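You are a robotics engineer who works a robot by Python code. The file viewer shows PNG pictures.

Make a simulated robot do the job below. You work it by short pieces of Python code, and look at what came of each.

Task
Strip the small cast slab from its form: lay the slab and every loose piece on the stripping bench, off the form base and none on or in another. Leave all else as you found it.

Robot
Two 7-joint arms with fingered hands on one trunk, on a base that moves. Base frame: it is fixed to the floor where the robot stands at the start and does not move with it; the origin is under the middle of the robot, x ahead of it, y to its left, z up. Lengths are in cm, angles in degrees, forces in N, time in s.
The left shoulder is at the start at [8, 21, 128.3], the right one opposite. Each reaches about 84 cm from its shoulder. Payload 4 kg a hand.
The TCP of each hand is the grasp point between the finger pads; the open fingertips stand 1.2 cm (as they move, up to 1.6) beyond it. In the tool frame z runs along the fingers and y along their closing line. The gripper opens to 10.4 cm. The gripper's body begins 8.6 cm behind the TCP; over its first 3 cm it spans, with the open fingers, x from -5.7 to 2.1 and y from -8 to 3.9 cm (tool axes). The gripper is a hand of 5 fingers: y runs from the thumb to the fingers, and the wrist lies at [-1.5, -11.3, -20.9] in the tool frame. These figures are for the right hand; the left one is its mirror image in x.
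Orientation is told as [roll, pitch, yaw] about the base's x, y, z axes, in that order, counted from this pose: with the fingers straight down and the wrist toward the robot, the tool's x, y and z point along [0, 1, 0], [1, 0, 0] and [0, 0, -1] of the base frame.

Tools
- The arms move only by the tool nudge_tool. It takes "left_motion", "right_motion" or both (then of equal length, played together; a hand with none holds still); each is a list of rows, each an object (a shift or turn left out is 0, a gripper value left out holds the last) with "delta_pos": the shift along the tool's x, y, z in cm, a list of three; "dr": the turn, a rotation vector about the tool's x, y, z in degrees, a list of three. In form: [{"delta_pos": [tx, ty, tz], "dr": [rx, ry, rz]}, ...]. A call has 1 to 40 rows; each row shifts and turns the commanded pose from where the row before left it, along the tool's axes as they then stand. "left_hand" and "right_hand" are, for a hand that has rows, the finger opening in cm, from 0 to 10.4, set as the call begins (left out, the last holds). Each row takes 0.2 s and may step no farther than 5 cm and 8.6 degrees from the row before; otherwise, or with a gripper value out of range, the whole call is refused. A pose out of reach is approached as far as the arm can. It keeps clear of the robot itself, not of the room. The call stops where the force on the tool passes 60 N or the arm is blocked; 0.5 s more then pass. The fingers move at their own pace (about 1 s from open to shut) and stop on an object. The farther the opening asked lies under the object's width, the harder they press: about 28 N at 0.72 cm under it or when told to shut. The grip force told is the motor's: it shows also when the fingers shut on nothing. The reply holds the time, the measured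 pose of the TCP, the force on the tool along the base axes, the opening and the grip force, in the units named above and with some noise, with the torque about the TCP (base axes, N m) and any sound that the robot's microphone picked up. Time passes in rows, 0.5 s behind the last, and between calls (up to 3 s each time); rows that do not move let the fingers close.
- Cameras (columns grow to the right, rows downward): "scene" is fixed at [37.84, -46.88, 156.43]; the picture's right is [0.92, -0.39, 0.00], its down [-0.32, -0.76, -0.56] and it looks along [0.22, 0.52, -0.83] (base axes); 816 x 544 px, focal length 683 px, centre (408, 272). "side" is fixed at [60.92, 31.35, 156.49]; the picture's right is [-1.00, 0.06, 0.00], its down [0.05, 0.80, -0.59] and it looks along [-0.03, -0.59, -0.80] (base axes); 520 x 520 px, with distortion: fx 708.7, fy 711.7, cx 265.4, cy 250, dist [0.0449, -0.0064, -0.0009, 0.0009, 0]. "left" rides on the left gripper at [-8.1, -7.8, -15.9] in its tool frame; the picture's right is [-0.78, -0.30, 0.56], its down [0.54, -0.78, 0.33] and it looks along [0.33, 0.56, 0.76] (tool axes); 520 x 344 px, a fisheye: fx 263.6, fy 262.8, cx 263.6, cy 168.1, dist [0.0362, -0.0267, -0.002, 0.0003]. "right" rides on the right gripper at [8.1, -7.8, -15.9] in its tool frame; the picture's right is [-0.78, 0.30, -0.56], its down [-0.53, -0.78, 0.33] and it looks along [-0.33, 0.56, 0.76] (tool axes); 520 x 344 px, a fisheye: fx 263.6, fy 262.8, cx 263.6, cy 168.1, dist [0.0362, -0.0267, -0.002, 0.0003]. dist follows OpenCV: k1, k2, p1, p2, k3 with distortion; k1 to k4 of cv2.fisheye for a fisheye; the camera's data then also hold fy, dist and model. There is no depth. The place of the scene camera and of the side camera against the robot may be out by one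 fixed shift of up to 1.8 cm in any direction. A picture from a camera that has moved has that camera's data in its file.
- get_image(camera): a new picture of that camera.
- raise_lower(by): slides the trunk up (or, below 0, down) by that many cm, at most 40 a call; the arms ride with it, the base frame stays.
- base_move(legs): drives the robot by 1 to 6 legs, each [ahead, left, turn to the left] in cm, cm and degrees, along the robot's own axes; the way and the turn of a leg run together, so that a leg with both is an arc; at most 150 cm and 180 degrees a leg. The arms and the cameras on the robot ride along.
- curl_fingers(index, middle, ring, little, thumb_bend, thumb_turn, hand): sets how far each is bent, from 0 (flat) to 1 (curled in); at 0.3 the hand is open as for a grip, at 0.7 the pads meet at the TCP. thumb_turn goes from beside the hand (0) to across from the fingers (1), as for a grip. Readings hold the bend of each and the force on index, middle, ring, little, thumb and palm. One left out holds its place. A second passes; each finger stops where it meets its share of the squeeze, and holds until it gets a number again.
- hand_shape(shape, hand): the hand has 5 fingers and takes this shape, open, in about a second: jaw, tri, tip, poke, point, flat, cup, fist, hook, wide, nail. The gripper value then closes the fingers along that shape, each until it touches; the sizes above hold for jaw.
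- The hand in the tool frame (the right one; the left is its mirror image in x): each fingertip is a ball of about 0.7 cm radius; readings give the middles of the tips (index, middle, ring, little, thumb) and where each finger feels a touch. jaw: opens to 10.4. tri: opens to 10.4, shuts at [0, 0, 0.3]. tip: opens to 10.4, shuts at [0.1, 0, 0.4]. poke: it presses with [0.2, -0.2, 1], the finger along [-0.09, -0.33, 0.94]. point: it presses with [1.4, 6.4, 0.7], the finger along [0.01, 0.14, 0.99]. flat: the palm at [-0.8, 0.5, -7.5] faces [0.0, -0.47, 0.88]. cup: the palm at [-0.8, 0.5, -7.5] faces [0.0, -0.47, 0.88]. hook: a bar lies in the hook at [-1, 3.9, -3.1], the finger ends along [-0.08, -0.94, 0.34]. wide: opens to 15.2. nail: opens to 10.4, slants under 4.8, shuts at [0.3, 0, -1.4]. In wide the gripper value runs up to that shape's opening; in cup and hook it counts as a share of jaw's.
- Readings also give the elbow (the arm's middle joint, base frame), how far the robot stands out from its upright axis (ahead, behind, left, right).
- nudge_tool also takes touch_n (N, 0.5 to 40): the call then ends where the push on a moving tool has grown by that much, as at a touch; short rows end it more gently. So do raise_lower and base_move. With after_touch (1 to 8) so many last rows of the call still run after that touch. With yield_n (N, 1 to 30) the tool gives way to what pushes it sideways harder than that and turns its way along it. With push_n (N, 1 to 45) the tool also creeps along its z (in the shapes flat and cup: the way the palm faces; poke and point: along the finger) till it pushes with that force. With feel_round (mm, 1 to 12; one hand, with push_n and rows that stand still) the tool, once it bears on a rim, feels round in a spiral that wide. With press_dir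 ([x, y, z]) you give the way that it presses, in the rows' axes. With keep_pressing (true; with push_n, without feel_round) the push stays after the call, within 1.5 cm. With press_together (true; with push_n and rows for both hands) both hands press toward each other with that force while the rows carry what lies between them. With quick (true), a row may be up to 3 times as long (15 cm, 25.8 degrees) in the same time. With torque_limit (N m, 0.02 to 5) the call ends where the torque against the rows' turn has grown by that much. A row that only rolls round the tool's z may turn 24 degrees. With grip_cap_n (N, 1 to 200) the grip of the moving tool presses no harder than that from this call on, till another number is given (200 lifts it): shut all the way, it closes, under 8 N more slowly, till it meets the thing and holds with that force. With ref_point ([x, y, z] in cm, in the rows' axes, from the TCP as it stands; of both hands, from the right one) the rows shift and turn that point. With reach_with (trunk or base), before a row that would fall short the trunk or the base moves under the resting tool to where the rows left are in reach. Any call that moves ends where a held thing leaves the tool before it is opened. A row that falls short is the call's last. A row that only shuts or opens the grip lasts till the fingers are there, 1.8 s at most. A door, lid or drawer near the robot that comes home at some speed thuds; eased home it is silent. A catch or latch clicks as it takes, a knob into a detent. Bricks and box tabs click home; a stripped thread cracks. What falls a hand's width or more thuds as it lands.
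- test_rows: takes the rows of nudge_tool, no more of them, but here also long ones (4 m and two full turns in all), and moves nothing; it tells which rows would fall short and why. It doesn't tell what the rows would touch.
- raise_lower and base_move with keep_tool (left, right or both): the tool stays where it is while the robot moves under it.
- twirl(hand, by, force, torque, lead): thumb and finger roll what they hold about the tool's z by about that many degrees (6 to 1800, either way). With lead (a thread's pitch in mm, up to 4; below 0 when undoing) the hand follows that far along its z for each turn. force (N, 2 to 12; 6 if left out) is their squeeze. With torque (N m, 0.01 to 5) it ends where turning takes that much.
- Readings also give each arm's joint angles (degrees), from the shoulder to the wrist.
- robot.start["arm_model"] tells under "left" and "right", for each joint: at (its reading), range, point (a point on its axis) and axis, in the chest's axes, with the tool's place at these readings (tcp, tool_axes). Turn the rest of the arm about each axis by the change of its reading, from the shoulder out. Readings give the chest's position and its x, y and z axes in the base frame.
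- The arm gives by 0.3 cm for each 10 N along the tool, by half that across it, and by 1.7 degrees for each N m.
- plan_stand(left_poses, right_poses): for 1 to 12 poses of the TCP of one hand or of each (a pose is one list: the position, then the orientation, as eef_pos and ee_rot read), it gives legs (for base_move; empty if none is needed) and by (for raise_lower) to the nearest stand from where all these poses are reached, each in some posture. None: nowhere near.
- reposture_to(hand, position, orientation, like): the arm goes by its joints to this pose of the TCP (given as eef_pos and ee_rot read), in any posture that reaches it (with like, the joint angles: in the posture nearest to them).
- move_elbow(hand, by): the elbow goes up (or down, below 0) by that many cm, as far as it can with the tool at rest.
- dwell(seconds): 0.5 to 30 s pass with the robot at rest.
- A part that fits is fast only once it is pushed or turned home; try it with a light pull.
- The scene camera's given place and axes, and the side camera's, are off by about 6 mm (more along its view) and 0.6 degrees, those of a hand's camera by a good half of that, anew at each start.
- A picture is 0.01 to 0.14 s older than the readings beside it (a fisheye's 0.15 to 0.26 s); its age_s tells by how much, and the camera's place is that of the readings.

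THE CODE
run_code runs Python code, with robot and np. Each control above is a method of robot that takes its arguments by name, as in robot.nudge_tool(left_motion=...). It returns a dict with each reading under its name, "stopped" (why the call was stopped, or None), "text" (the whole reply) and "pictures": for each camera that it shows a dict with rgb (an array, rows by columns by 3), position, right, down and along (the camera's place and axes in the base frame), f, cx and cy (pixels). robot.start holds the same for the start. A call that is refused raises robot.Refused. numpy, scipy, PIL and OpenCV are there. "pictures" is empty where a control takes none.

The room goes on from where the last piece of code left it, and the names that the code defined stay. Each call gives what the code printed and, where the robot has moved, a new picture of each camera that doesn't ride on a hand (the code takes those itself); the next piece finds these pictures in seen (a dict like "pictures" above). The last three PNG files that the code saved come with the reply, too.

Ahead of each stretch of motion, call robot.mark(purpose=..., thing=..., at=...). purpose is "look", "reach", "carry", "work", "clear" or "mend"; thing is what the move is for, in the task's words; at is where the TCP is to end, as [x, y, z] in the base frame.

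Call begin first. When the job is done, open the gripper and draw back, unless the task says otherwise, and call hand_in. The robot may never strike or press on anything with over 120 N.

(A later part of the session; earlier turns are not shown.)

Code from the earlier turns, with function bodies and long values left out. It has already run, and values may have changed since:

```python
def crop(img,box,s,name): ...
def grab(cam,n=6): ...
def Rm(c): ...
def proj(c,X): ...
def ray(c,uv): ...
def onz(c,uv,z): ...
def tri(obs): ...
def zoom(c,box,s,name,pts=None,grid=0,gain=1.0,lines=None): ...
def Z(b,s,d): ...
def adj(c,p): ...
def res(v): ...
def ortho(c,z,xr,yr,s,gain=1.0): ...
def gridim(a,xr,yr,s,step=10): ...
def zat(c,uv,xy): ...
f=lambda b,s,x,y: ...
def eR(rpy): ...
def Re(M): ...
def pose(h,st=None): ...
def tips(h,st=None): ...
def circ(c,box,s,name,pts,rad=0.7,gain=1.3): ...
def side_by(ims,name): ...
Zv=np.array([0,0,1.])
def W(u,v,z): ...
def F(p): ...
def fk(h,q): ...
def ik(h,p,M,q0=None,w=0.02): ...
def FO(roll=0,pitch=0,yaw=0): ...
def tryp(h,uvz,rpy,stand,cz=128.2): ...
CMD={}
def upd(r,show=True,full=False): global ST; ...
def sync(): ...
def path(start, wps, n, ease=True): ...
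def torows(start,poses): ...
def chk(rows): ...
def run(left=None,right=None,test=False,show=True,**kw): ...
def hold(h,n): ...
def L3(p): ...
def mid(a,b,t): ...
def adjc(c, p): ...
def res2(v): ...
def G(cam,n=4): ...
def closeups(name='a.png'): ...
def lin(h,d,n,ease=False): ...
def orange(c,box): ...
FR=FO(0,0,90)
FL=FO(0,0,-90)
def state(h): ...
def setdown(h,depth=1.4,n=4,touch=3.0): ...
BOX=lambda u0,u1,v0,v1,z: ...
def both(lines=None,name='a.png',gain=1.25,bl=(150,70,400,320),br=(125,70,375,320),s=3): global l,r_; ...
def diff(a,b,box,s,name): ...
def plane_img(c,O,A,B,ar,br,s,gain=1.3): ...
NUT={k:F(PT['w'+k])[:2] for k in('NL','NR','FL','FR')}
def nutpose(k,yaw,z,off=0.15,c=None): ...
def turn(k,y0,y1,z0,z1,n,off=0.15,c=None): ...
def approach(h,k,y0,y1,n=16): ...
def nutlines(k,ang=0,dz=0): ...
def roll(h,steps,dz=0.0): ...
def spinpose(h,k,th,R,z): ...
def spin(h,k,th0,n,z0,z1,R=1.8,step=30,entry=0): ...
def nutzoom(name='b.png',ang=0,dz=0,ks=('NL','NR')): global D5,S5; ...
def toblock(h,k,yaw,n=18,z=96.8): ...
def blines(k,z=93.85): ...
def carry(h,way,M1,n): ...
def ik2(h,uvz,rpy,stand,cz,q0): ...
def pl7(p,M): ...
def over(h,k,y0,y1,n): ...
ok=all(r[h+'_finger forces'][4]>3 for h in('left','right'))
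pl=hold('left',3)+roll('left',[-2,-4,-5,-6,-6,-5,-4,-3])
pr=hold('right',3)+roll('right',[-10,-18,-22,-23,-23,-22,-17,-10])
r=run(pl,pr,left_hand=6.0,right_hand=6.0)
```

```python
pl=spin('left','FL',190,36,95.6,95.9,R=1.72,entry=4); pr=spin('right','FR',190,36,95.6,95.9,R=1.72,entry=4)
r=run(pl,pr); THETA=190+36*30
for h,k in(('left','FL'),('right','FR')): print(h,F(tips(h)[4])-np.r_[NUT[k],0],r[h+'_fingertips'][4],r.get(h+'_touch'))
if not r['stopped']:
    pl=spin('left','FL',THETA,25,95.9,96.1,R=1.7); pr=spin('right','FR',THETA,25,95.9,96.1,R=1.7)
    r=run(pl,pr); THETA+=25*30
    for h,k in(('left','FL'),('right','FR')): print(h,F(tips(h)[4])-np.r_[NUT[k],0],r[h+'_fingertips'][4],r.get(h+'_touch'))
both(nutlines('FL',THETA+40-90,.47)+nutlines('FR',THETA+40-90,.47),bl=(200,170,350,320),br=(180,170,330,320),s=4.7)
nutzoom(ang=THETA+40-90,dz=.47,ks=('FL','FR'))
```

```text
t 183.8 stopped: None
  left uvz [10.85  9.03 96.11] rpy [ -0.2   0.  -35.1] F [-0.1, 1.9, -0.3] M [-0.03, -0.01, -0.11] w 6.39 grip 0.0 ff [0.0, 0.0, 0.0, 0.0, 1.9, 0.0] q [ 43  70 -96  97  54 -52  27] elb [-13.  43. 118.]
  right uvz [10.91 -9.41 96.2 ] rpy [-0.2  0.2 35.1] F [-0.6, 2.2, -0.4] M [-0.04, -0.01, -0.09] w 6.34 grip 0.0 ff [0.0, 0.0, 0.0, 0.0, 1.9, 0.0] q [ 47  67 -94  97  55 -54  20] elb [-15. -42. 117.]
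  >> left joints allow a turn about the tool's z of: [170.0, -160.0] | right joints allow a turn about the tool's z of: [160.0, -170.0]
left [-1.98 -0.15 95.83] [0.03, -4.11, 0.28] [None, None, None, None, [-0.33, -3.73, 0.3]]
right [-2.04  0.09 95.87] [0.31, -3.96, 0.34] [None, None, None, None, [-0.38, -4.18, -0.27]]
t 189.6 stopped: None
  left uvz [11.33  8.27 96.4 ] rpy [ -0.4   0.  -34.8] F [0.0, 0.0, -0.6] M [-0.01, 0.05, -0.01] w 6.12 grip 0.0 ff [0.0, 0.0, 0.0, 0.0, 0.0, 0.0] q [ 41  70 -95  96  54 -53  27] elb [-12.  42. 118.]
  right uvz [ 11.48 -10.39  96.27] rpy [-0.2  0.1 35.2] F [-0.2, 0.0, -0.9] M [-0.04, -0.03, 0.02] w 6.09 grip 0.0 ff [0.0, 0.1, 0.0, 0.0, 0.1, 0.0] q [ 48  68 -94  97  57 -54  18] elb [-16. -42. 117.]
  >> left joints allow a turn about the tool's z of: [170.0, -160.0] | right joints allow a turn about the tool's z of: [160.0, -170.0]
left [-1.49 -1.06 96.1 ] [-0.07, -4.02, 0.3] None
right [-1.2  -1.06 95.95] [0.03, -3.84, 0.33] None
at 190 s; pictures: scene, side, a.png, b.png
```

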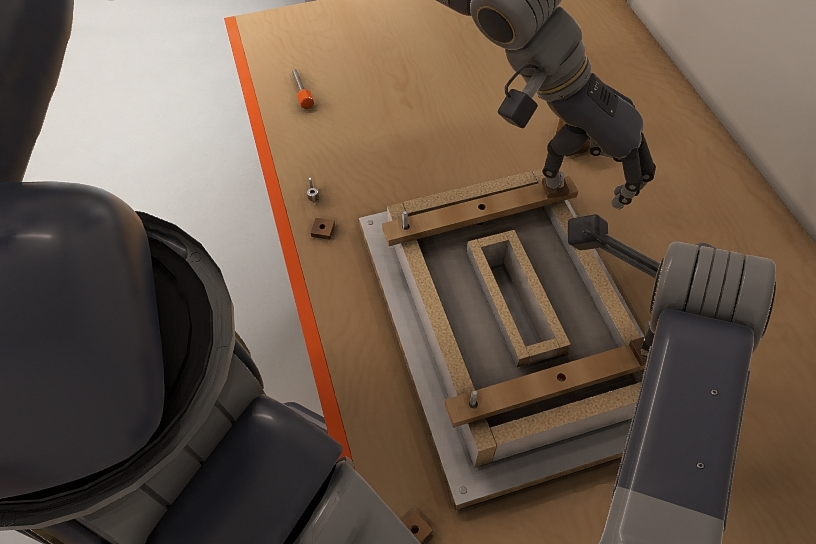

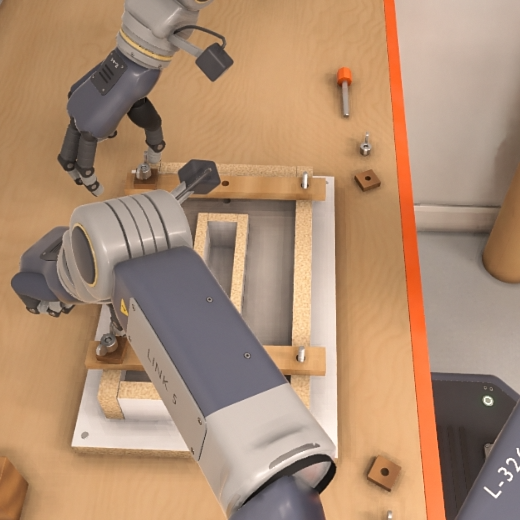

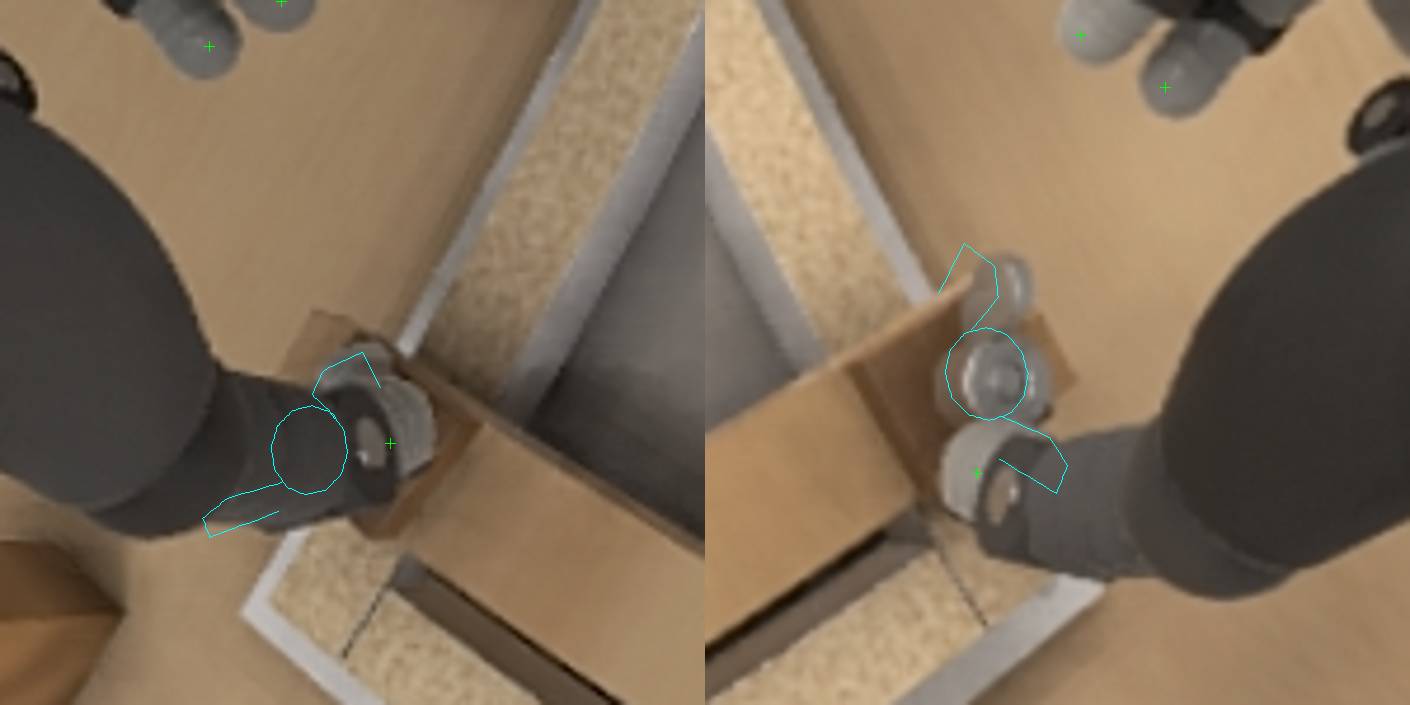

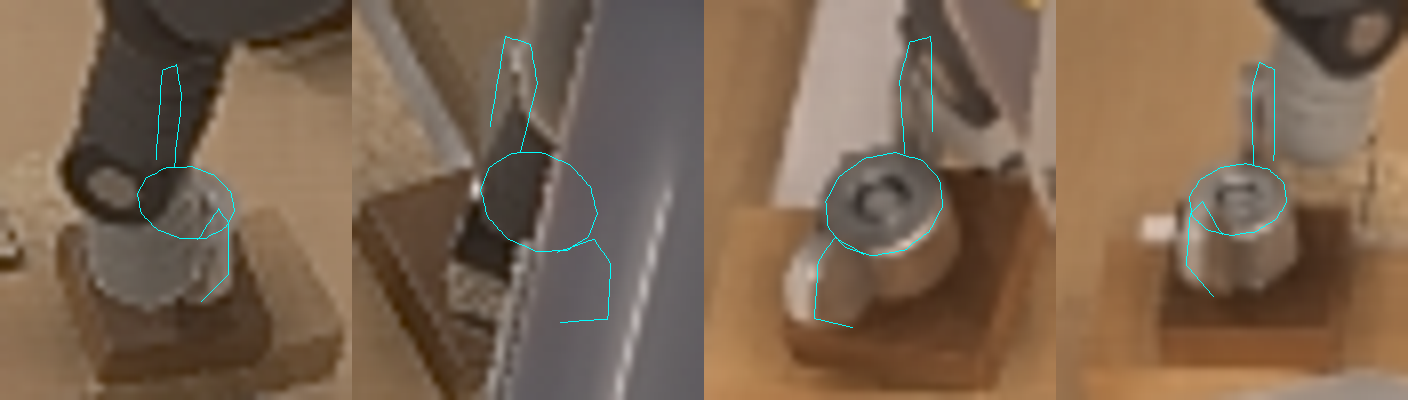

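```python
sync()
robot.mark(purpose='reach',thing='far wing nuts',at=L3(W(*NUT['FR'],95.55)))
r=run(path(CMD['left'],[nutpose('FL',-5,95.55,0.05)],7),path(CMD['right'],[nutpose('FR',13,95.5,0.05)],7))
r=run(hold('left',1),hold('right',1),left_hand=0,right_hand=0,grip_cap_n=11)
for h in('left','right'): print(r[h+'_fingertips'],r.get(h+'_touch'))
ok=all(r[h+'_finger forces'][4]>3 and r[h+'_width']>0.35 for h in('left','right'))
if ok:
    robot.mark(purpose='work',thing='far wing nuts: lift them off the studs',at=L3(W(*NUT['FR'],98)))
    r=run(lin('left',[0,0,2.2],6),lin('right',[0,0,2.2],6),touch_n=5)
both(None,bl=(200,150,330,280),br=(195,150,325,280),s=5.5)
```

```text
t 191.3 stopped: None
  left uvz [ 9.53 11.43 95.56] rpy [-0.1 -0.2 -5. ] F [0.5, 0.4, 0.3] M [-0.01, -0.02, -0.01] w 6.12 grip 0.1 ff [0.0, 0.1, 0.0, 0.0, 0.0, 0.0] q [ 43  63 -96 104  30 -72  63] elb [-14.  42. 115.]
  right uvz [  9.44 -11.53  95.69] rpy [ 0.2  0.  13.1] F [0.5, 1.1, -0.7] M [-0.01, 0.01, 0.0] w 6.09 grip 0.1 ff [0.0, 0.0, 0.0, 0.1, 0.0, 0.0] q [ 49  62 -95 105  35 -66  48] elb [-17. -41. 114.]
  >> left joints allow a turn about the tool's z of: [200.0, -120.0] | right joints allow a turn about the tool's z of: [130.0, -200.0]
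t 194.2 stopped: None
  left uvz [ 9.54 11.42 95.56] rpy [-0.1 -0.1 -5.1] F [0.1, 0.2, -0.7] M [0.01, 0.0, 0.0] w 0.54 grip 7.9 ff [4.2, 4.6, 0.0, 0.0, 7.2, 0.0] q [ 43  63 -96 104  30 -72  62] elb [-14.  41. 115.]
  right uvz [  9.46 -11.55  95.69] rpy [ 0.1  0.1 13.2] F [0.2, -1.2, 0.0] M [-0.03, 0.02, 0.02] w 0.65 grip 8.3 ff [4.1, 3.7, 0.1, 0.0, 7.5, 0.1] q [ 49  62 -95 105  35 -66  48] elb [-17. -41. 114.]
  >> left joints allow a turn about the tool's z of: [200.0, -120.0] | right joints allow a turn about the tool's z of: [130.0, -200.0]
[[-0.75, 0.79, 0.39], [0.84, 0.87, 0.38], [2.5, -0.75, -5.94], [3.55, -0.78, -6.7], [-0.08, -1.28, 0.22]] [[-0.56, 0.37, 0.42], [0.58, 0.49, 0.43], None, None, [0.04, -0.82, 0.27]]
[[0.89, 0.85, 0.38], [-0.92, 0.7, 0.37], [-2.48, -0.72, -6.26], [-3.47, -0.79, -6.8], [0.04, -1.31, 0.21]] [[0.93, 0.39, 0.34], [-0.59, 0.29, 0.38], None, None, [0.05, -0.81, 0.28]]
t 196.1 stopped: None
  left uvz [ 9.51 11.48 97.78] rpy [-0.1 -0.1 -5.1] F [0.1, 0.3, 0.3] M [-0.03, 0.03, 0.01] w 0.52 grip 8.2 ff [4.2, 4.7, 0.1, 0.0, 7.2, 0.0] q [ 42  66 -93 106  33 -75  62] elb [-13.  42. 116.]
  right uvz [  9.45 -11.51  98.07] rpy [ 0.2  0.1 13.2] F [-0.4, 0.5, -0.3] M [0.01, -0.01, -0.05] w 0.6 grip 7.8 ff [4.3, 3.1, 0.1, 0.1, 7.2, 0.0] q [ 48  65 -92 107  39 -69  49] elb [-16. -42. 116.]
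  >> left joints allow a turn about the tool's z of: [210.0, -120.0] | right joints allow a turn about the tool's z of: [130.0, -200.0]
at 196 s; pictures: scene, side, a.png
```

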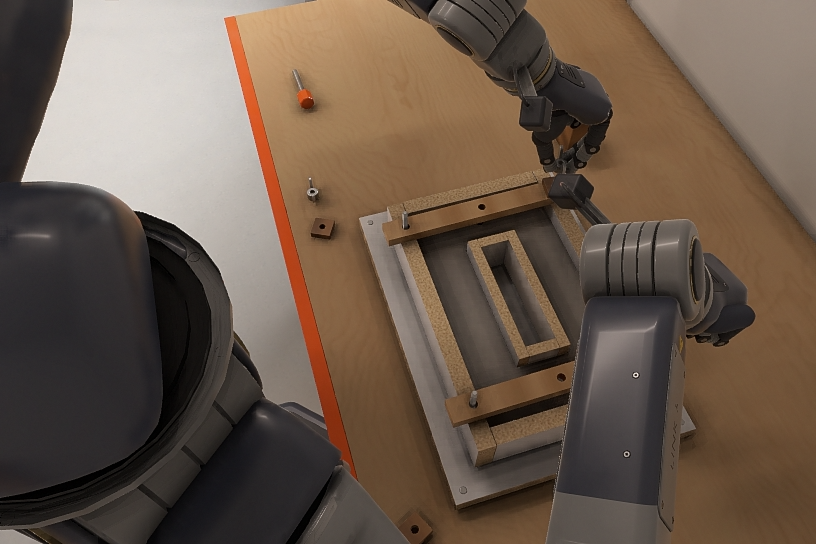

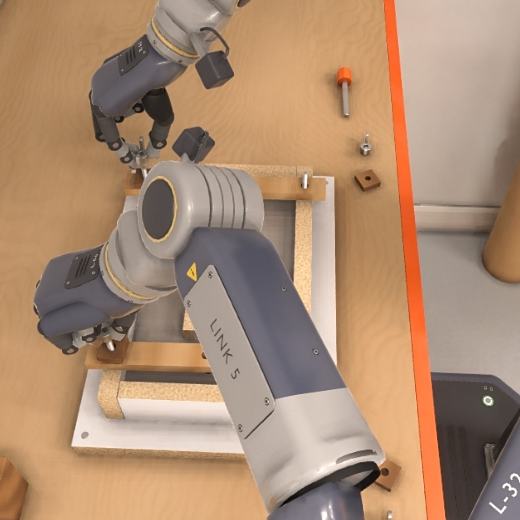

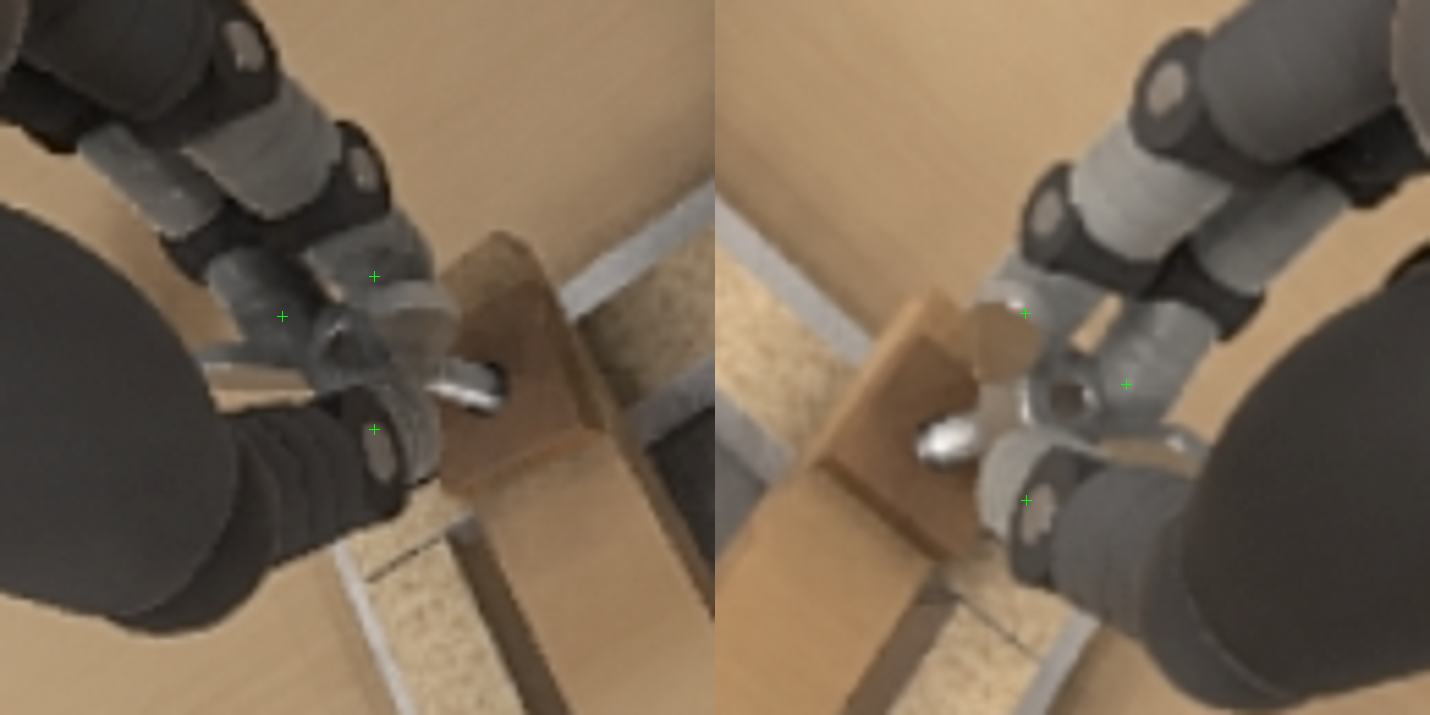

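```python
sync()
def land(hs,zs,touch=3,n=3):
    sync(); a={h:lin(h,[0,0,z-CMD[h][0][2]],n) for h,z in zip(hs,zs)}
    return run(**a,touch_n=touch)
robot.mark(purpose='carry',thing='far wing nuts to the stripping bench',at=L3(W(27,-15.5,86.3)))
pl=carry('left',[(17,12.5,98,.4),(25.5,14.2,92.5,.9),(27,14.5,87.0,1)],FO(0,0,-15),13)
pr=carry('right',[(17,-13,98.2,.4),(25.5,-15.2,92.5,.9),(27,-15.5,87.1,1)],FO(0,0,15),13)
run(pl,pr,test=True)
r=run(pl,pr)
r=land(('left','right'),(86.1,86.2))
```

```text
{'left_motion': (np.float64(2.58), np.float64(1.11)), 'right_motion': (np.float64(2.59), np.float64(0.2))}
every row is in reach
left fingertips at the last pose, as now bent (base frame): [[92.6, -4.4, 86.6], [93.2, -3.0, 86.6], [92.6, -1.0, 93.6], [92.8, 0.2, 94.1], [90.9, -2.9, 86.7]]
right fingertips at the last pose, as now bent (base frame): [[89.7, -32.3, 86.6], [89.9, -34.1, 86.6], [88.9, -35.9, 93.5], [89.0, -37.0, 94.0], [87.6, -33.5, 86.7]]
t 199.1 stopped: None
  left uvz [26.98 14.48 86.96] rpy [  0.3   0.  -15.3] F [0.4, 1.7, -0.2] M [0.01, -0.02, 0.0] w 0.4 grip 7.6 ff [3.5, 4.5, 0.0, 0.0, 7.2, 0.1] q [ 24  64 -88  50  55 -40  21] elb [ -8.  34. 115.]
  right uvz [ 26.99 -15.29  86.93] rpy [-0.2  0.1 14.9] F [-0.1, 0.1, -0.3] M [0.03, -0.01, 0.01] w 0.59 grip 8.4 ff [5.0, 3.1, 0.0, 0.0, 7.1, 0.0] q [ 26  62 -85  50  55 -40  16] elb [-10. -34. 114.]
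  >> left joints allow a turn about the tool's z of: [50.0, -80.0] | right joints allow a turn about the tool's z of: [80.0, -50.0]
t 200.2 stopped: None
  left uvz [27.18 14.48 86.36] rpy [  0.2  -0.1 -15.3] F [-0.2, 0.2, 1.6] M [-0.03, 0.01, 0.02] w 0.41 grip 7.5 ff [3.5, 4.6, 0.1, 0.1, 8.1, 0.0] q [ 23  63 -88  49  55 -38  20] elb [ -9.  34. 115.]
  right uvz [ 26.97 -15.47  86.14] rpy [-0.3  0.  14.8] F [0.6, -0.1, 0.3] M [0.04, -0.01, -0.01] w 0.59 grip 7.7 ff [5.0, 3.1, 0.1, 0.0, 7.2, 0.0] q [ 26  62 -85  49  55 -39  15] elb [-10. -34. 114.]
  >> left joints allow a turn about the tool's z of: [50.0, -80.0] | right joints allow a turn about the tool's z of: [80.0, -50.0]
at 200 s; pictures: scene, side
```

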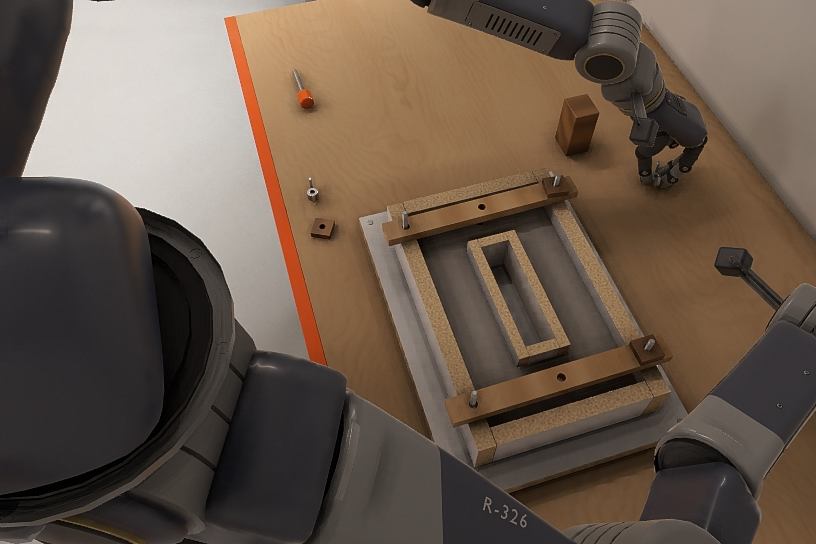

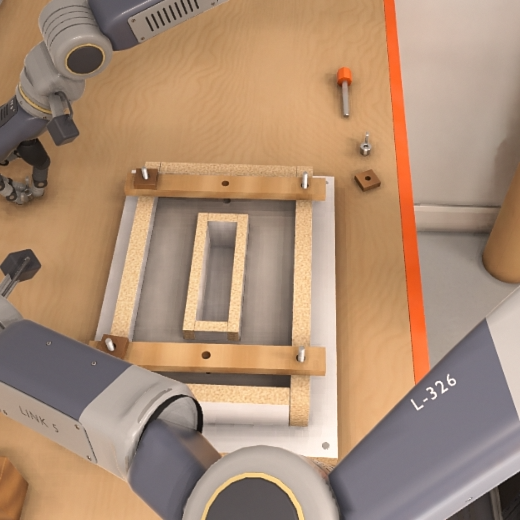

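```python
robot.mark(purpose='clear',thing='far wing nuts',at=L3(W(27,-15.5,90)))
r=run(hold('left',1),hold('right',1),left_hand=3.9,right_hand=3.9,show=False); sync()
robot.mark(purpose='reach',thing='far washer blocks',at=L3(W(*NUT['FR'],93.9)))
pl=toblock('left','FL',-90,17); pr=toblock('right','FR',90,17)
run(pl,pr,test=True)
r=run(pl,pr)
both(blines('FL')+blines('FR'),bl=(210,150,340,280),br=(185,150,315,280),s=5.5)
```

```text
{'left_motion': (np.float64(2.34), np.float64(6.09)), 'right_motion': (np.float64(2.33), np.float64(6.13))}
every row is in reach
left fingertips at the last pose, as now bent (base frame): [[73.1, -7.1, 96.2], [74.9, -7.3, 96.2], [76.8, -4.1, 102.2], [77.9, -4.1, 102.8], [74.5, -2.0, 96.3]]
right fingertips at the last pose, as now bent (base frame): [[71.4, -25.0, 96.5], [73.2, -25.2, 96.5], [74.5, -28.6, 102.5], [75.6, -28.8, 103.1], [71.8, -30.5, 96.6]]
t 206.6 stopped: None
  left uvz [ 9.24 11.36 96.6 ] rpy [  0.1  -0.5 -89.9] F [-1.3, -0.1, 0.7] M [0.03, -0.02, 0.02] w 3.92 grip 0.1 ff [0.0, 0.0, 0.0, 0.0, 0.0, 0.1] q [ 42  65 -81  78  96 -72 -60] elb [-13.  41. 115.]
  right uvz [  9.63 -11.58  96.87] rpy [-0.1 -0.4 90. ] F [0.2, 0.2, 0.5] M [-0.01, 0.01, -0.02] w 3.86 grip 0.0 ff [0.0, 0.0, 0.0, 0.1, 0.1, 0.0] q [ 42  65 -80  77  96 -74 -63] elb [-14. -40. 115.]
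  >> left joints allow a turn about the tool's z of: [120.0, -140.0] | right joints allow a turn about the tool's z of: [210.0, -120.0]
at 207 s; pictures: scene, side, a.png
```

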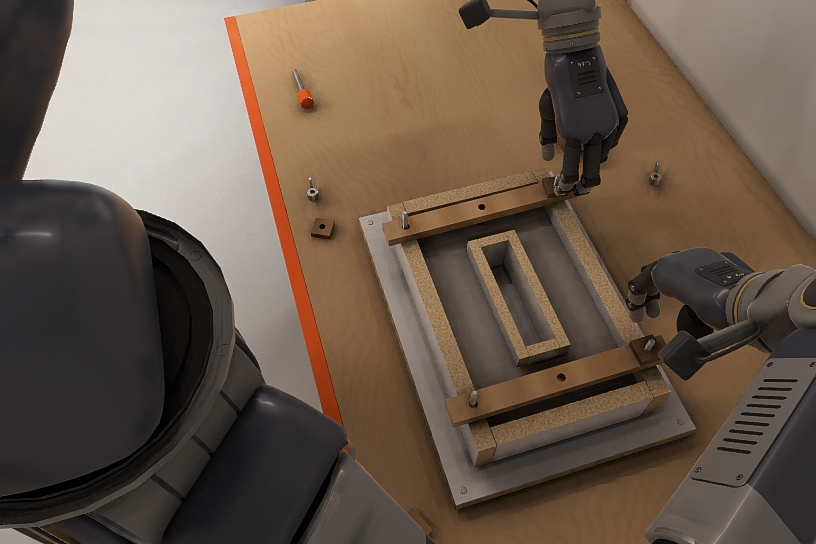

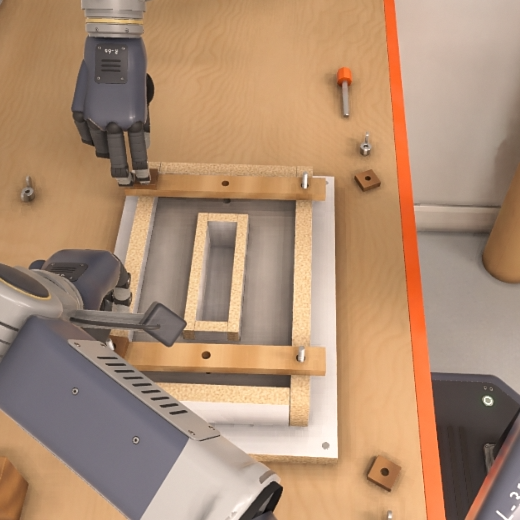

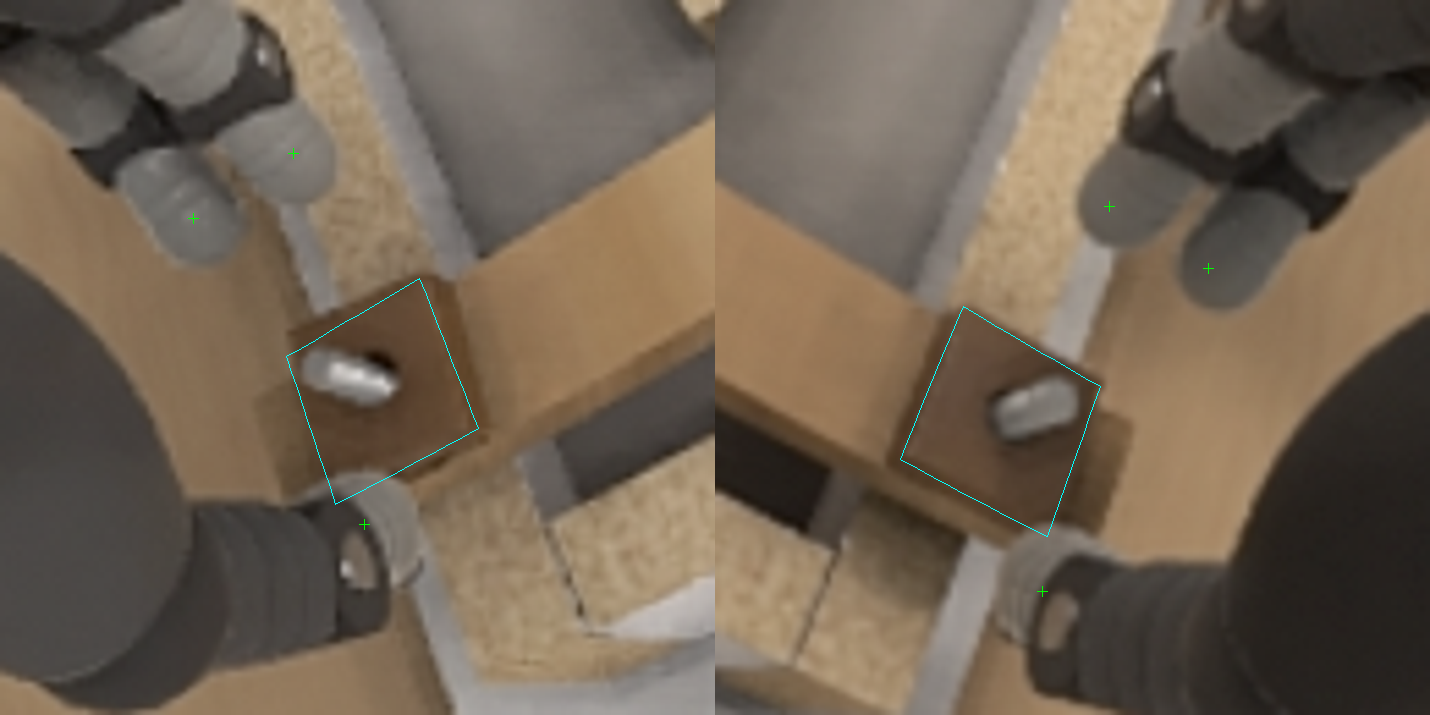

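```python
sync()
r=run(path(CMD['left'],[nutpose('FL',-92,93.95,0)],5),path(CMD['right'],[nutpose('FR',90,93.95,0)],5))
r=run(hold('left',1),hold('right',1),left_hand=0,right_hand=0,grip_cap_n=8)
for h in('left','right'): print(r[h+'_fingertips'],r.get(h+'_touch'))
ok=all(r[h+'_finger forces'][4]>2.5 and r[h+'_width']>1.5 for h in('left','right'))
if ok:
    robot.mark(purpose='work',thing='far washer blocks: lift them off the studs',at=L3(W(*NUT['FR'],97.2)))
    r=run(lin('left',[0,0,3.2],8),lin('right',[0,0,3.2],8),touch_n=5)
both(None,bl=(210,150,340,280),br=(185,150,315,280),s=5.5)
```

```text
t 207.9 stopped: None
  left uvz [ 9.66 11.8  93.94] rpy [ -0.4   0.2 -91.5] F [0.1, -0.5, 0.8] M [0.02, 0.02, -0.01] w 3.92 grip 0.1 ff [0.0, 0.1, 0.0, 0.0, 0.1, 0.0] q [ 40  64 -83  74  96 -72 -65] elb [-13.  40. 115.]
  right uvz [  9.51 -11.57  94.04] rpy [ 0.1  0.2 90. ] F [-0.1, -0.5, -0.6] M [-0.03, 0.03, -0.03] w 3.86 grip 0.1 ff [0.0, 0.1, 0.0, 0.0, 0.0, 0.0] q [ 42  63 -82  74  95 -72 -65] elb [-14. -39. 115.]
  >> left joints allow a turn about the tool's z of: [120.0, -150.0] | right joints allow a turn about the tool's z of: [150.0, -120.0]
t 209.8 stopped: None
  left uvz [ 9.68 11.81 93.98] rpy [ -0.4   0.7 -92.1] F [0.5, -0.7, -0.5] M [-0.01, -0.01, 0.06] w 2.46 grip 8.1 ff [4.0, 3.4, 0.0, 0.0, 6.1, 0.1] q [ 40  64 -83  74  96 -72 -65] elb [-13.  41. 115.]
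  right uvz [  9.52 -11.57  94.04] rpy [ 0.1  0.2 90. ] F [0.2, -0.3, -0.5] M [-0.01, 0.0, 0.02] w 2.18 grip 7.7 ff [4.3, 3.4, 0.0, 0.0, 7.6, 0.0] q [ 42  63 -82  74  95 -72 -65] elb [-14. -39. 115.]
  >> left joints allow a turn about the tool's z of: [120.0, -150.0] | right joints allow a turn about the tool's z of: [150.0, -120.0]
[[-0.89, 2.07, 0.41], [0.9, 2.14, 0.36], [2.46, -0.7, -5.98], [3.64, -0.72, -6.55], [0.01, -1.65, 0.28]] [[-0.86, 1.64, 0.39], [0.9, 1.64, 0.37], None, None, [0.02, -1.02, 0.16]]
[[0.85, 1.72, 0.41], [-0.95, 1.65, 0.39], [-2.44, -0.67, -6.27], [-3.62, -0.67, -6.81], [0.04, -1.9, 0.28]] [[0.93, 1.19, 0.49], [-0.9, 1.12, 0.4], None, None, [0.03, -1.39, 0.32]]
t 212.1 stopped: None
  left uvz [ 9.72 11.74 97.12] rpy [ -0.4   0.7 -92.1] F [0.1, -0.6, -0.2] M [-0.01, -0.01, 0.01] w 2.45 grip 8.0 ff [3.6, 3.0, 0.0, 0.0, 6.7, 0.0] q [ 40  67 -82  76  97 -74 -62] elb [-13.  41. 116.]
  right uvz [  9.49 -11.54  97.21] rpy [ 0.1  0.2 90. ] F [1.1, -0.6, -0.6] M [-0.02, 0.02, 0.01] w 2.18 grip 7.8 ff [4.2, 3.4, 0.0, 0.1, 7.6, 0.0] q [ 42  65 -80  77  96 -75 -62] elb [-14. -40. 115.]
  >> left joints allow a turn about the tool's z of: [120.0, -210.0] | right joints allow a turn about the tool's z of: [140.0, -120.0]
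at 212 s; pictures: scene, side, a.png
```

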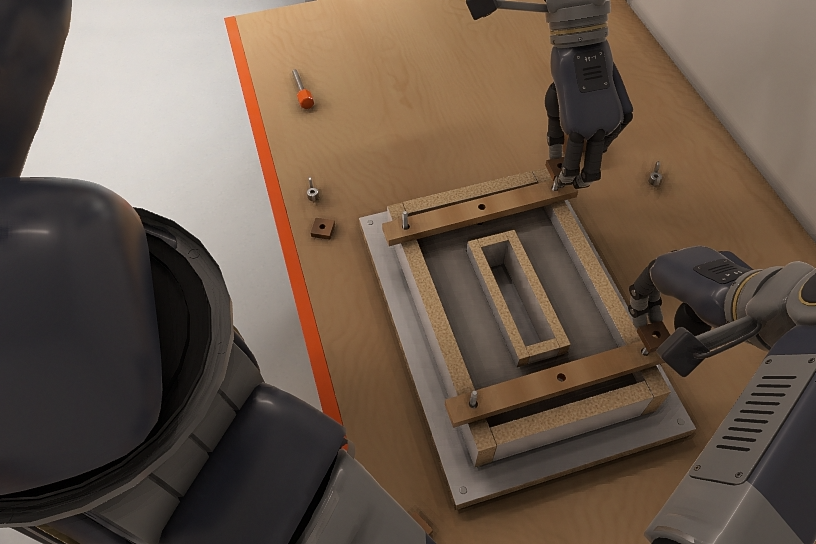

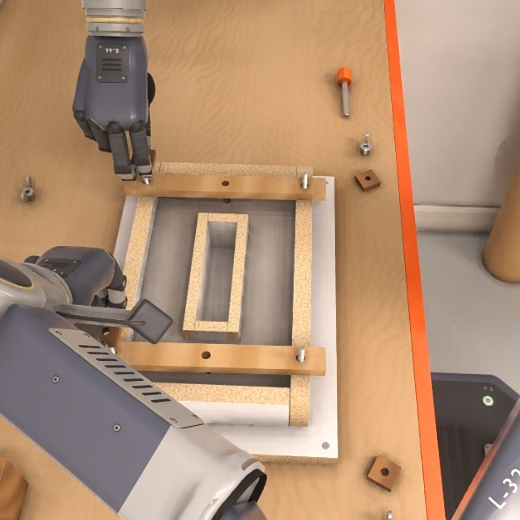

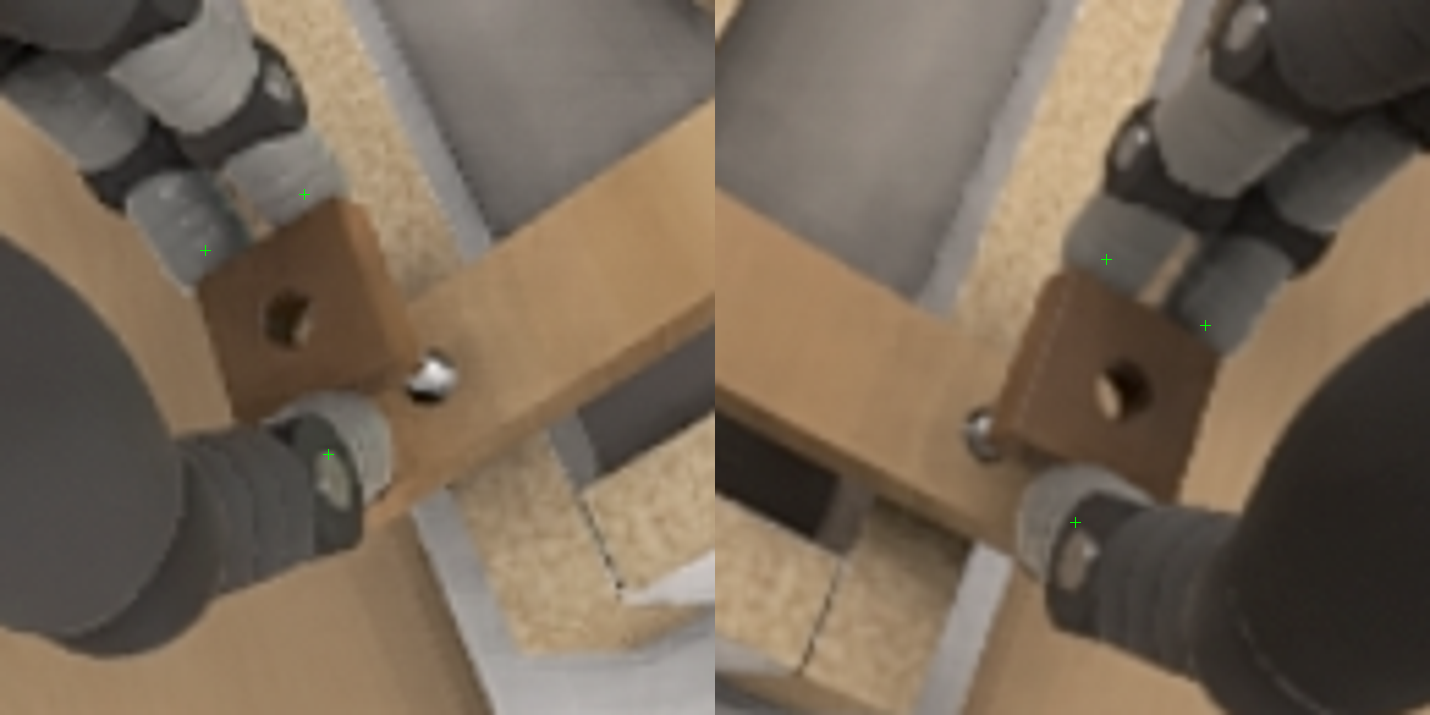

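```python
sync()
robot.mark(purpose='carry',thing='far washer blocks to the stripping bench',at=L3(W(27,-9,86.2)))
pl=carry('left',[(17,10.2,97.6,.4),(25.5,8.3,92.5,.9),(27,8,86.9,1)],FO(0,0,-42),13)
pr=carry('right',[(17,-10.5,97.6,.4),(25.5,-9.2,92.5,.9),(27,-9,86.9,1)],FO(0,0,42),13)
run(pl,pr,test=True)
r=run(pl,pr)
r=land(('left','right'),(86.1,86.1))
```

```text
{'left_motion': (np.float64(2.52), np.float64(5.68)), 'right_motion': (np.float64(2.54), np.float64(5.49))}
every row is in reach
left fingertips at the last pose, as now bent (base frame): [[92.1, -12.0, 86.6], [93.4, -10.8, 86.6], [92.8, -7.8, 93.5], [93.6, -6.9, 94.1], [90.3, -8.7, 86.7]]
right fingertips at the last pose, as now bent (base frame): [[90.5, -25.1, 86.5], [91.6, -26.5, 86.5], [90.8, -29.1, 93.4], [91.3, -30.1, 93.9], [88.2, -27.9, 86.6]]
t 215.7 stopped: None
  left uvz [27.04  7.92 87.07] rpy [ -0.1  -0.3 -41.8] F [0.1, 0.0, -0.3] M [0.01, 0.03, 0.04] w 2.45 grip 7.5 ff [3.6, 3.0, 0.0, 0.0, 6.6, 0.0] q [ 14  64 -79  37  82 -41 -27] elb [ -7.  30. 115.]
  right uvz [27.   -9.21 86.93] rpy [-0.1  0.2 42.2] F [0.6, 0.3, 0.8] M [-0.04, -0.04, -0.02] w 2.19 grip 8.1 ff [3.7, 3.6, 0.0, 0.1, 7.3, 0.1] q [ 17  64 -78  37  83 -43 -32] elb [ -7. -30. 115.]
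  >> left joints allow a turn about the tool's z of: [20.0, -10.0] | right joints allow a turn about the tool's z of: [10.0, -20.0]
t 217.1 stopped: stopped in row 3 (right hand): the force on the tool changed by as much as was asked; the commanded pose now lies on the row's line, as far along as the tool got
  left uvz [26.98  8.   86.32] rpy [ -0.1  -0.3 -41.8] F [0.3, 0.3, -0.1] M [-0.02, 0.03, -0.02] w 2.45 grip 8.0 ff [3.5, 3.0, 0.0, 0.1, 6.8, 0.0] q [ 13  63 -78  36  82 -40 -29] elb [ -7.  30. 114.]
  right uvz [26.99 -9.12 86.18] rpy [-0.2  0.2 42.2] F [0.3, -0.4, 1.2] M [0.03, -0.02, 0.0] w 2.2 grip 7.5 ff [4.6, 3.5, 0.1, 0.1, 7.3, 0.0] q [ 16  63 -77  36  84 -42 -33] elb [ -8. -29. 114.]
  >> left joints allow a turn about the tool's z of: [20.0, -10.0] | right joints allow a turn about the tool's z of: [10.0, -20.0] | stopped in row 3 (right hand): the force on the tool changed by as much as was asked; the commanded pose now lies on the row's line, as far along as the tool got
at 217 s; pictures: scene, side
```

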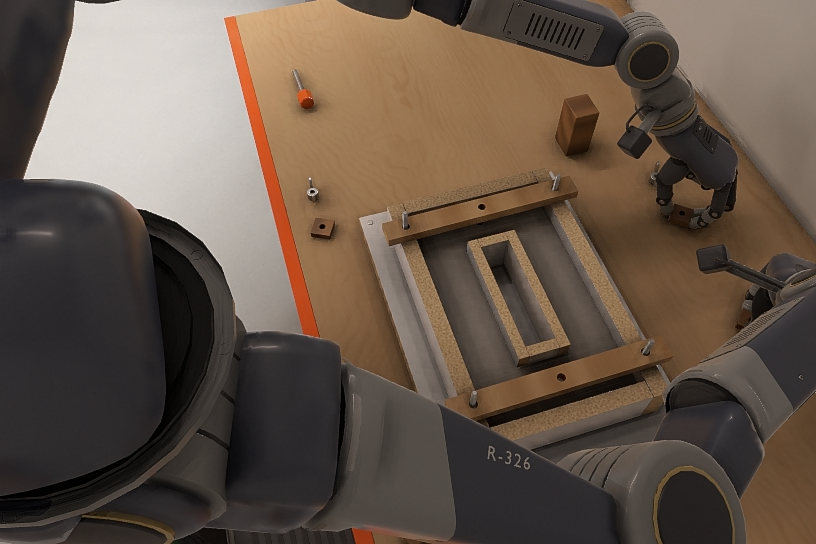

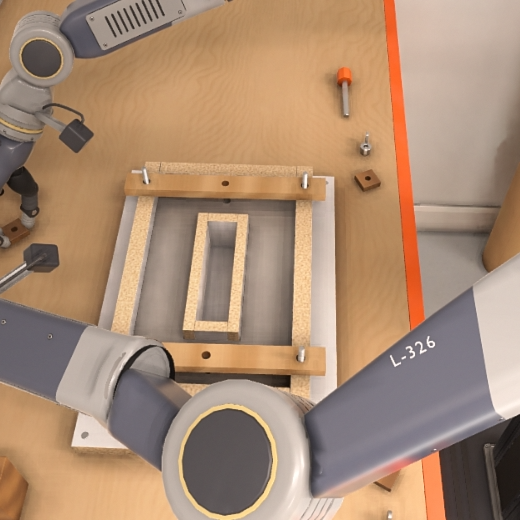

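```python
robot.mark(purpose='clear',thing='far washer blocks',at=L3(W(27,-9,90)))
r=run(lin('left',[0,0,-.18],1)+[(CMD['left'][0]-Zv*.18,CMD['left'][1])]*4,hold('right',5),left_hand=3.5,right_hand=3.5,show=False); sync()
robot.mark(purpose='reach',thing='cross bars of the form',at=L3(W(0,-11.6,93.15)))
pl=carry('left',[(26.6,8.1,91,.04),(17,9.5,98,.45),(3,11.3,98.3,.95),(0,11.6,95.6,1)],FL,17)
pr=carry('right',[(26.6,-9.2,91,.04),(17,-10,98,.45),(3,-11.3,98.3,.95),(0,-11.6,95.6,1)],FR,17)
run(pl,pr,test=True)
r=run(pl,pr)
lines=BOX(-12.05,12.05,10.3,12.9,93.05)+BOX(-12.05,12.05,-10.3,-12.9,93.05)+BOX(-8.7,8.7,14.15,15.95,91.9)+BOX(-8.7,8.7,-14.15,-15.95,91.9)
both(lines)
```

```text
{'left_motion': (np.float64(2.93), np.float64(4.43)), 'right_motion': (np.float64(2.93), np.float64(4.42))}
every row is in reach
left fingertips at the last pose, as now bent (base frame): [[63.7, -6.0, 94.9], [65.5, -6.2, 94.9], [67.4, -3.4, 101.8], [68.6, -3.4, 102.4], [64.9, -1.5, 95.1]]
right fingertips at the last pose, as now bent (base frame): [[62.0, -24.0, 95.1], [63.7, -24.3, 95.1], [64.9, -27.6, 101.2], [66.0, -27.8, 101.8], [62.3, -29.2, 95.2]]
t 223.1 stopped: None
  left uvz [-0.18 11.53 95.37] rpy [  0.    0.  -89.8] F [0.8, 0.6, 0.2] M [0.04, 0.04, -0.01] w 3.52 grip 0.2 ff [0.0, 0.0, 0.0, 0.0, 0.0, 0.0] q [ 56  60 -91 100  88 -69 -51] elb [-20.  45. 113.]
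  right uvz [  0.12 -11.74  95.56] rpy [-0.2 -0.3 90. ] F [-0.2, 0.6, 0.1] M [0.02, 0.01, 0.03] w 3.58 grip 0.0 ff [0.0, 0.0, 0.0, 0.0, 0.0, 0.1] q [ 59  60 -90  99  90 -72 -55] elb [-21. -43. 113.]
  >> left joints allow a turn about the tool's z of: [150.0, -120.0] | right joints allow a turn about the tool's z of: [130.0, -150.0]
at 223 s; pictures: scene, side, a.png
```

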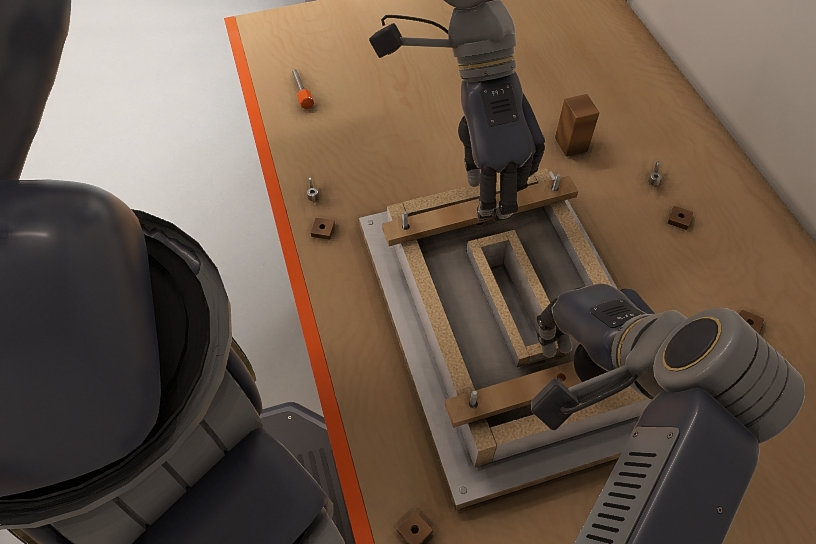

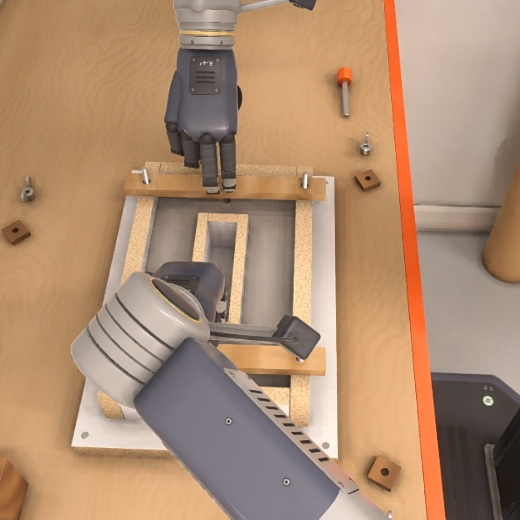

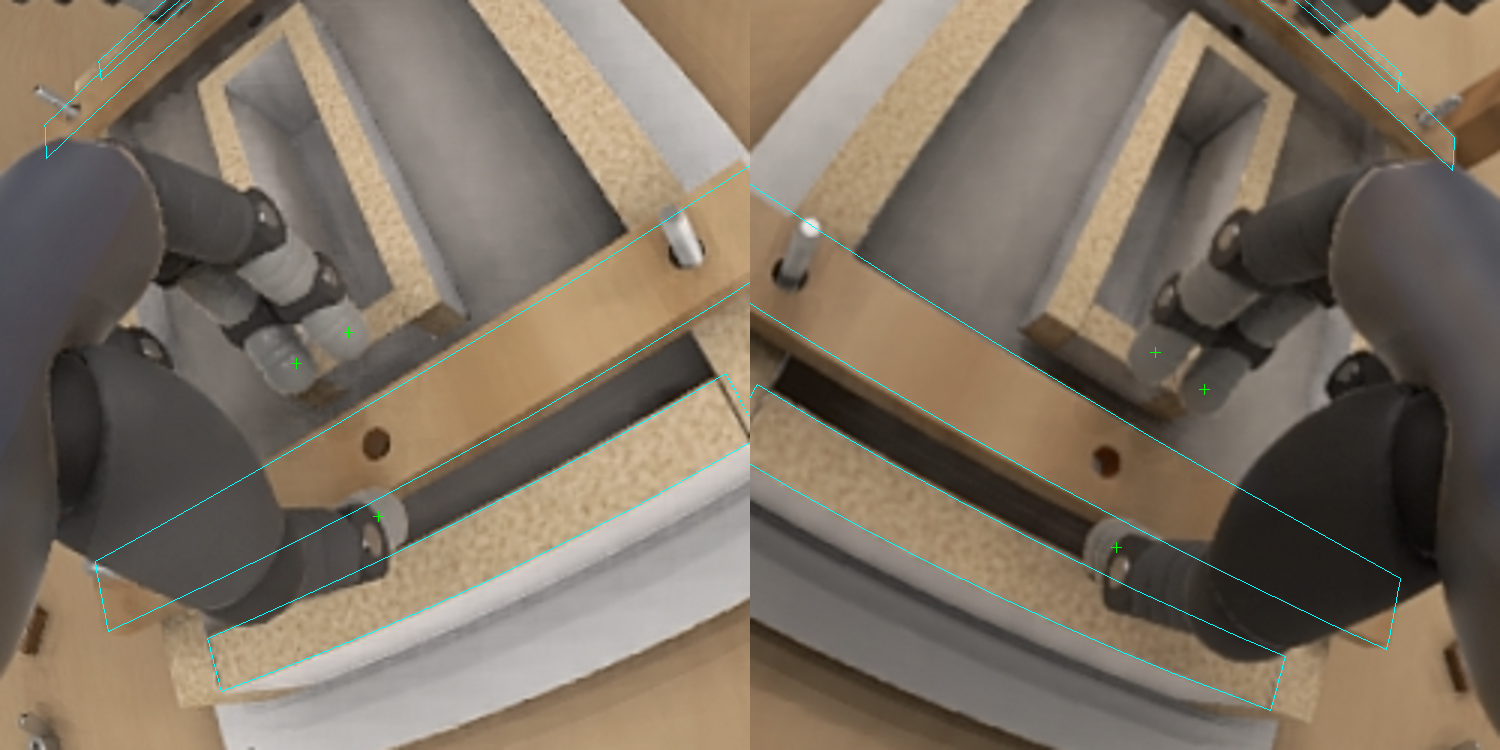

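```python
sync()
r=run(path(CMD['left'],[(W(0,11.55,93.17),FL)],4),path(CMD['right'],[(W(0,-11.55,93.17),FR)],4))
r=run(hold('left',1),hold('right',1),left_hand=0,right_hand=0,grip_cap_n=14)
for h in('left','right'): print(r[h+'_fingertips'],r.get(h+'_touch'))
both(None,bl=(200,130,330,260),br=(190,150,320,280),s=5.5)
```

```text
t 224.4 stopped: None
  left uvz [ 0.07 11.69 92.99] rpy [ -0.2   0.1 -90.3] F [0.5, 0.5, 1.6] M [0.07, -0.01, 0.01] w 3.57 grip 0.1 ff [0.1, 0.1, 0.1, 0.0, 2.2, 0.0] q [ 56  58 -93  97  87 -68 -54] elb [-20.  44. 112.]
  right uvz [ -0.17 -11.35  93.08] rpy [ 0.1  0.3 90.1] F [0.8, -0.2, 0.8] M [-0.04, 0.03, 0.0] w 3.58 grip 0.2 ff [0.0, 0.1, 0.1, 0.1, 0.5, 0.1] q [ 59  57 -92  98  87 -70 -56] elb [-21. -43. 112.]
  >> left joints allow a turn about the tool's z of: [150.0, -130.0] | right joints allow a turn about the tool's z of: [140.0, -150.0]
t 226.1 stopped: None
  left uvz [ 0.09 11.69 92.97] rpy [ -0.2   0.  -90.3] F [0.2, 0.1, 2.1] M [-0.03, 0.04, 0.03] w 2.11 grip 14.1 ff [6.7, 6.2, 0.1, 0.1, 13.4, 0.0] q [ 56  58 -93  97  87 -68 -54] elb [-20.  44. 112.]
  right uvz [ -0.16 -11.31  93.06] rpy [ 0.1  0.3 90.1] F [-0.4, 0.9, 0.5] M [0.01, -0.03, -0.02] w 2.05 grip 14.6 ff [6.8, 6.7, 0.1, 0.1, 13.5, 0.1] q [ 59  57 -92  98  87 -70 -56] elb [-21. -43. 112.]
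  >> left joints allow a turn about the tool's z of: [150.0, -130.0] | right joints allow a turn about the tool's z of: [140.0, -150.0] | heard: pop
[[-0.91, 1.94, 0.4], [0.83, 1.87, 0.39], [2.52, -0.66, -5.99], [3.67, -0.76, -6.6], [0.03, -1.75, 0.33]] [[-0.86, 1.46, 0.42], [0.8, 1.42, 0.44], None, None, [-0.01, -1.2, 0.33]]
[[0.86, 1.62, 0.39], [-0.85, 1.65, 0.34], [-2.44, -0.72, -6.19], [-3.63, -0.85, -6.77], [0.02, -1.87, 0.36]] [[0.93, 1.19, 0.38], [-0.93, 1.14, 0.41], None, None, [0.03, -1.42, 0.32]]
at 226 s; pictures: scene, side, a.png
```

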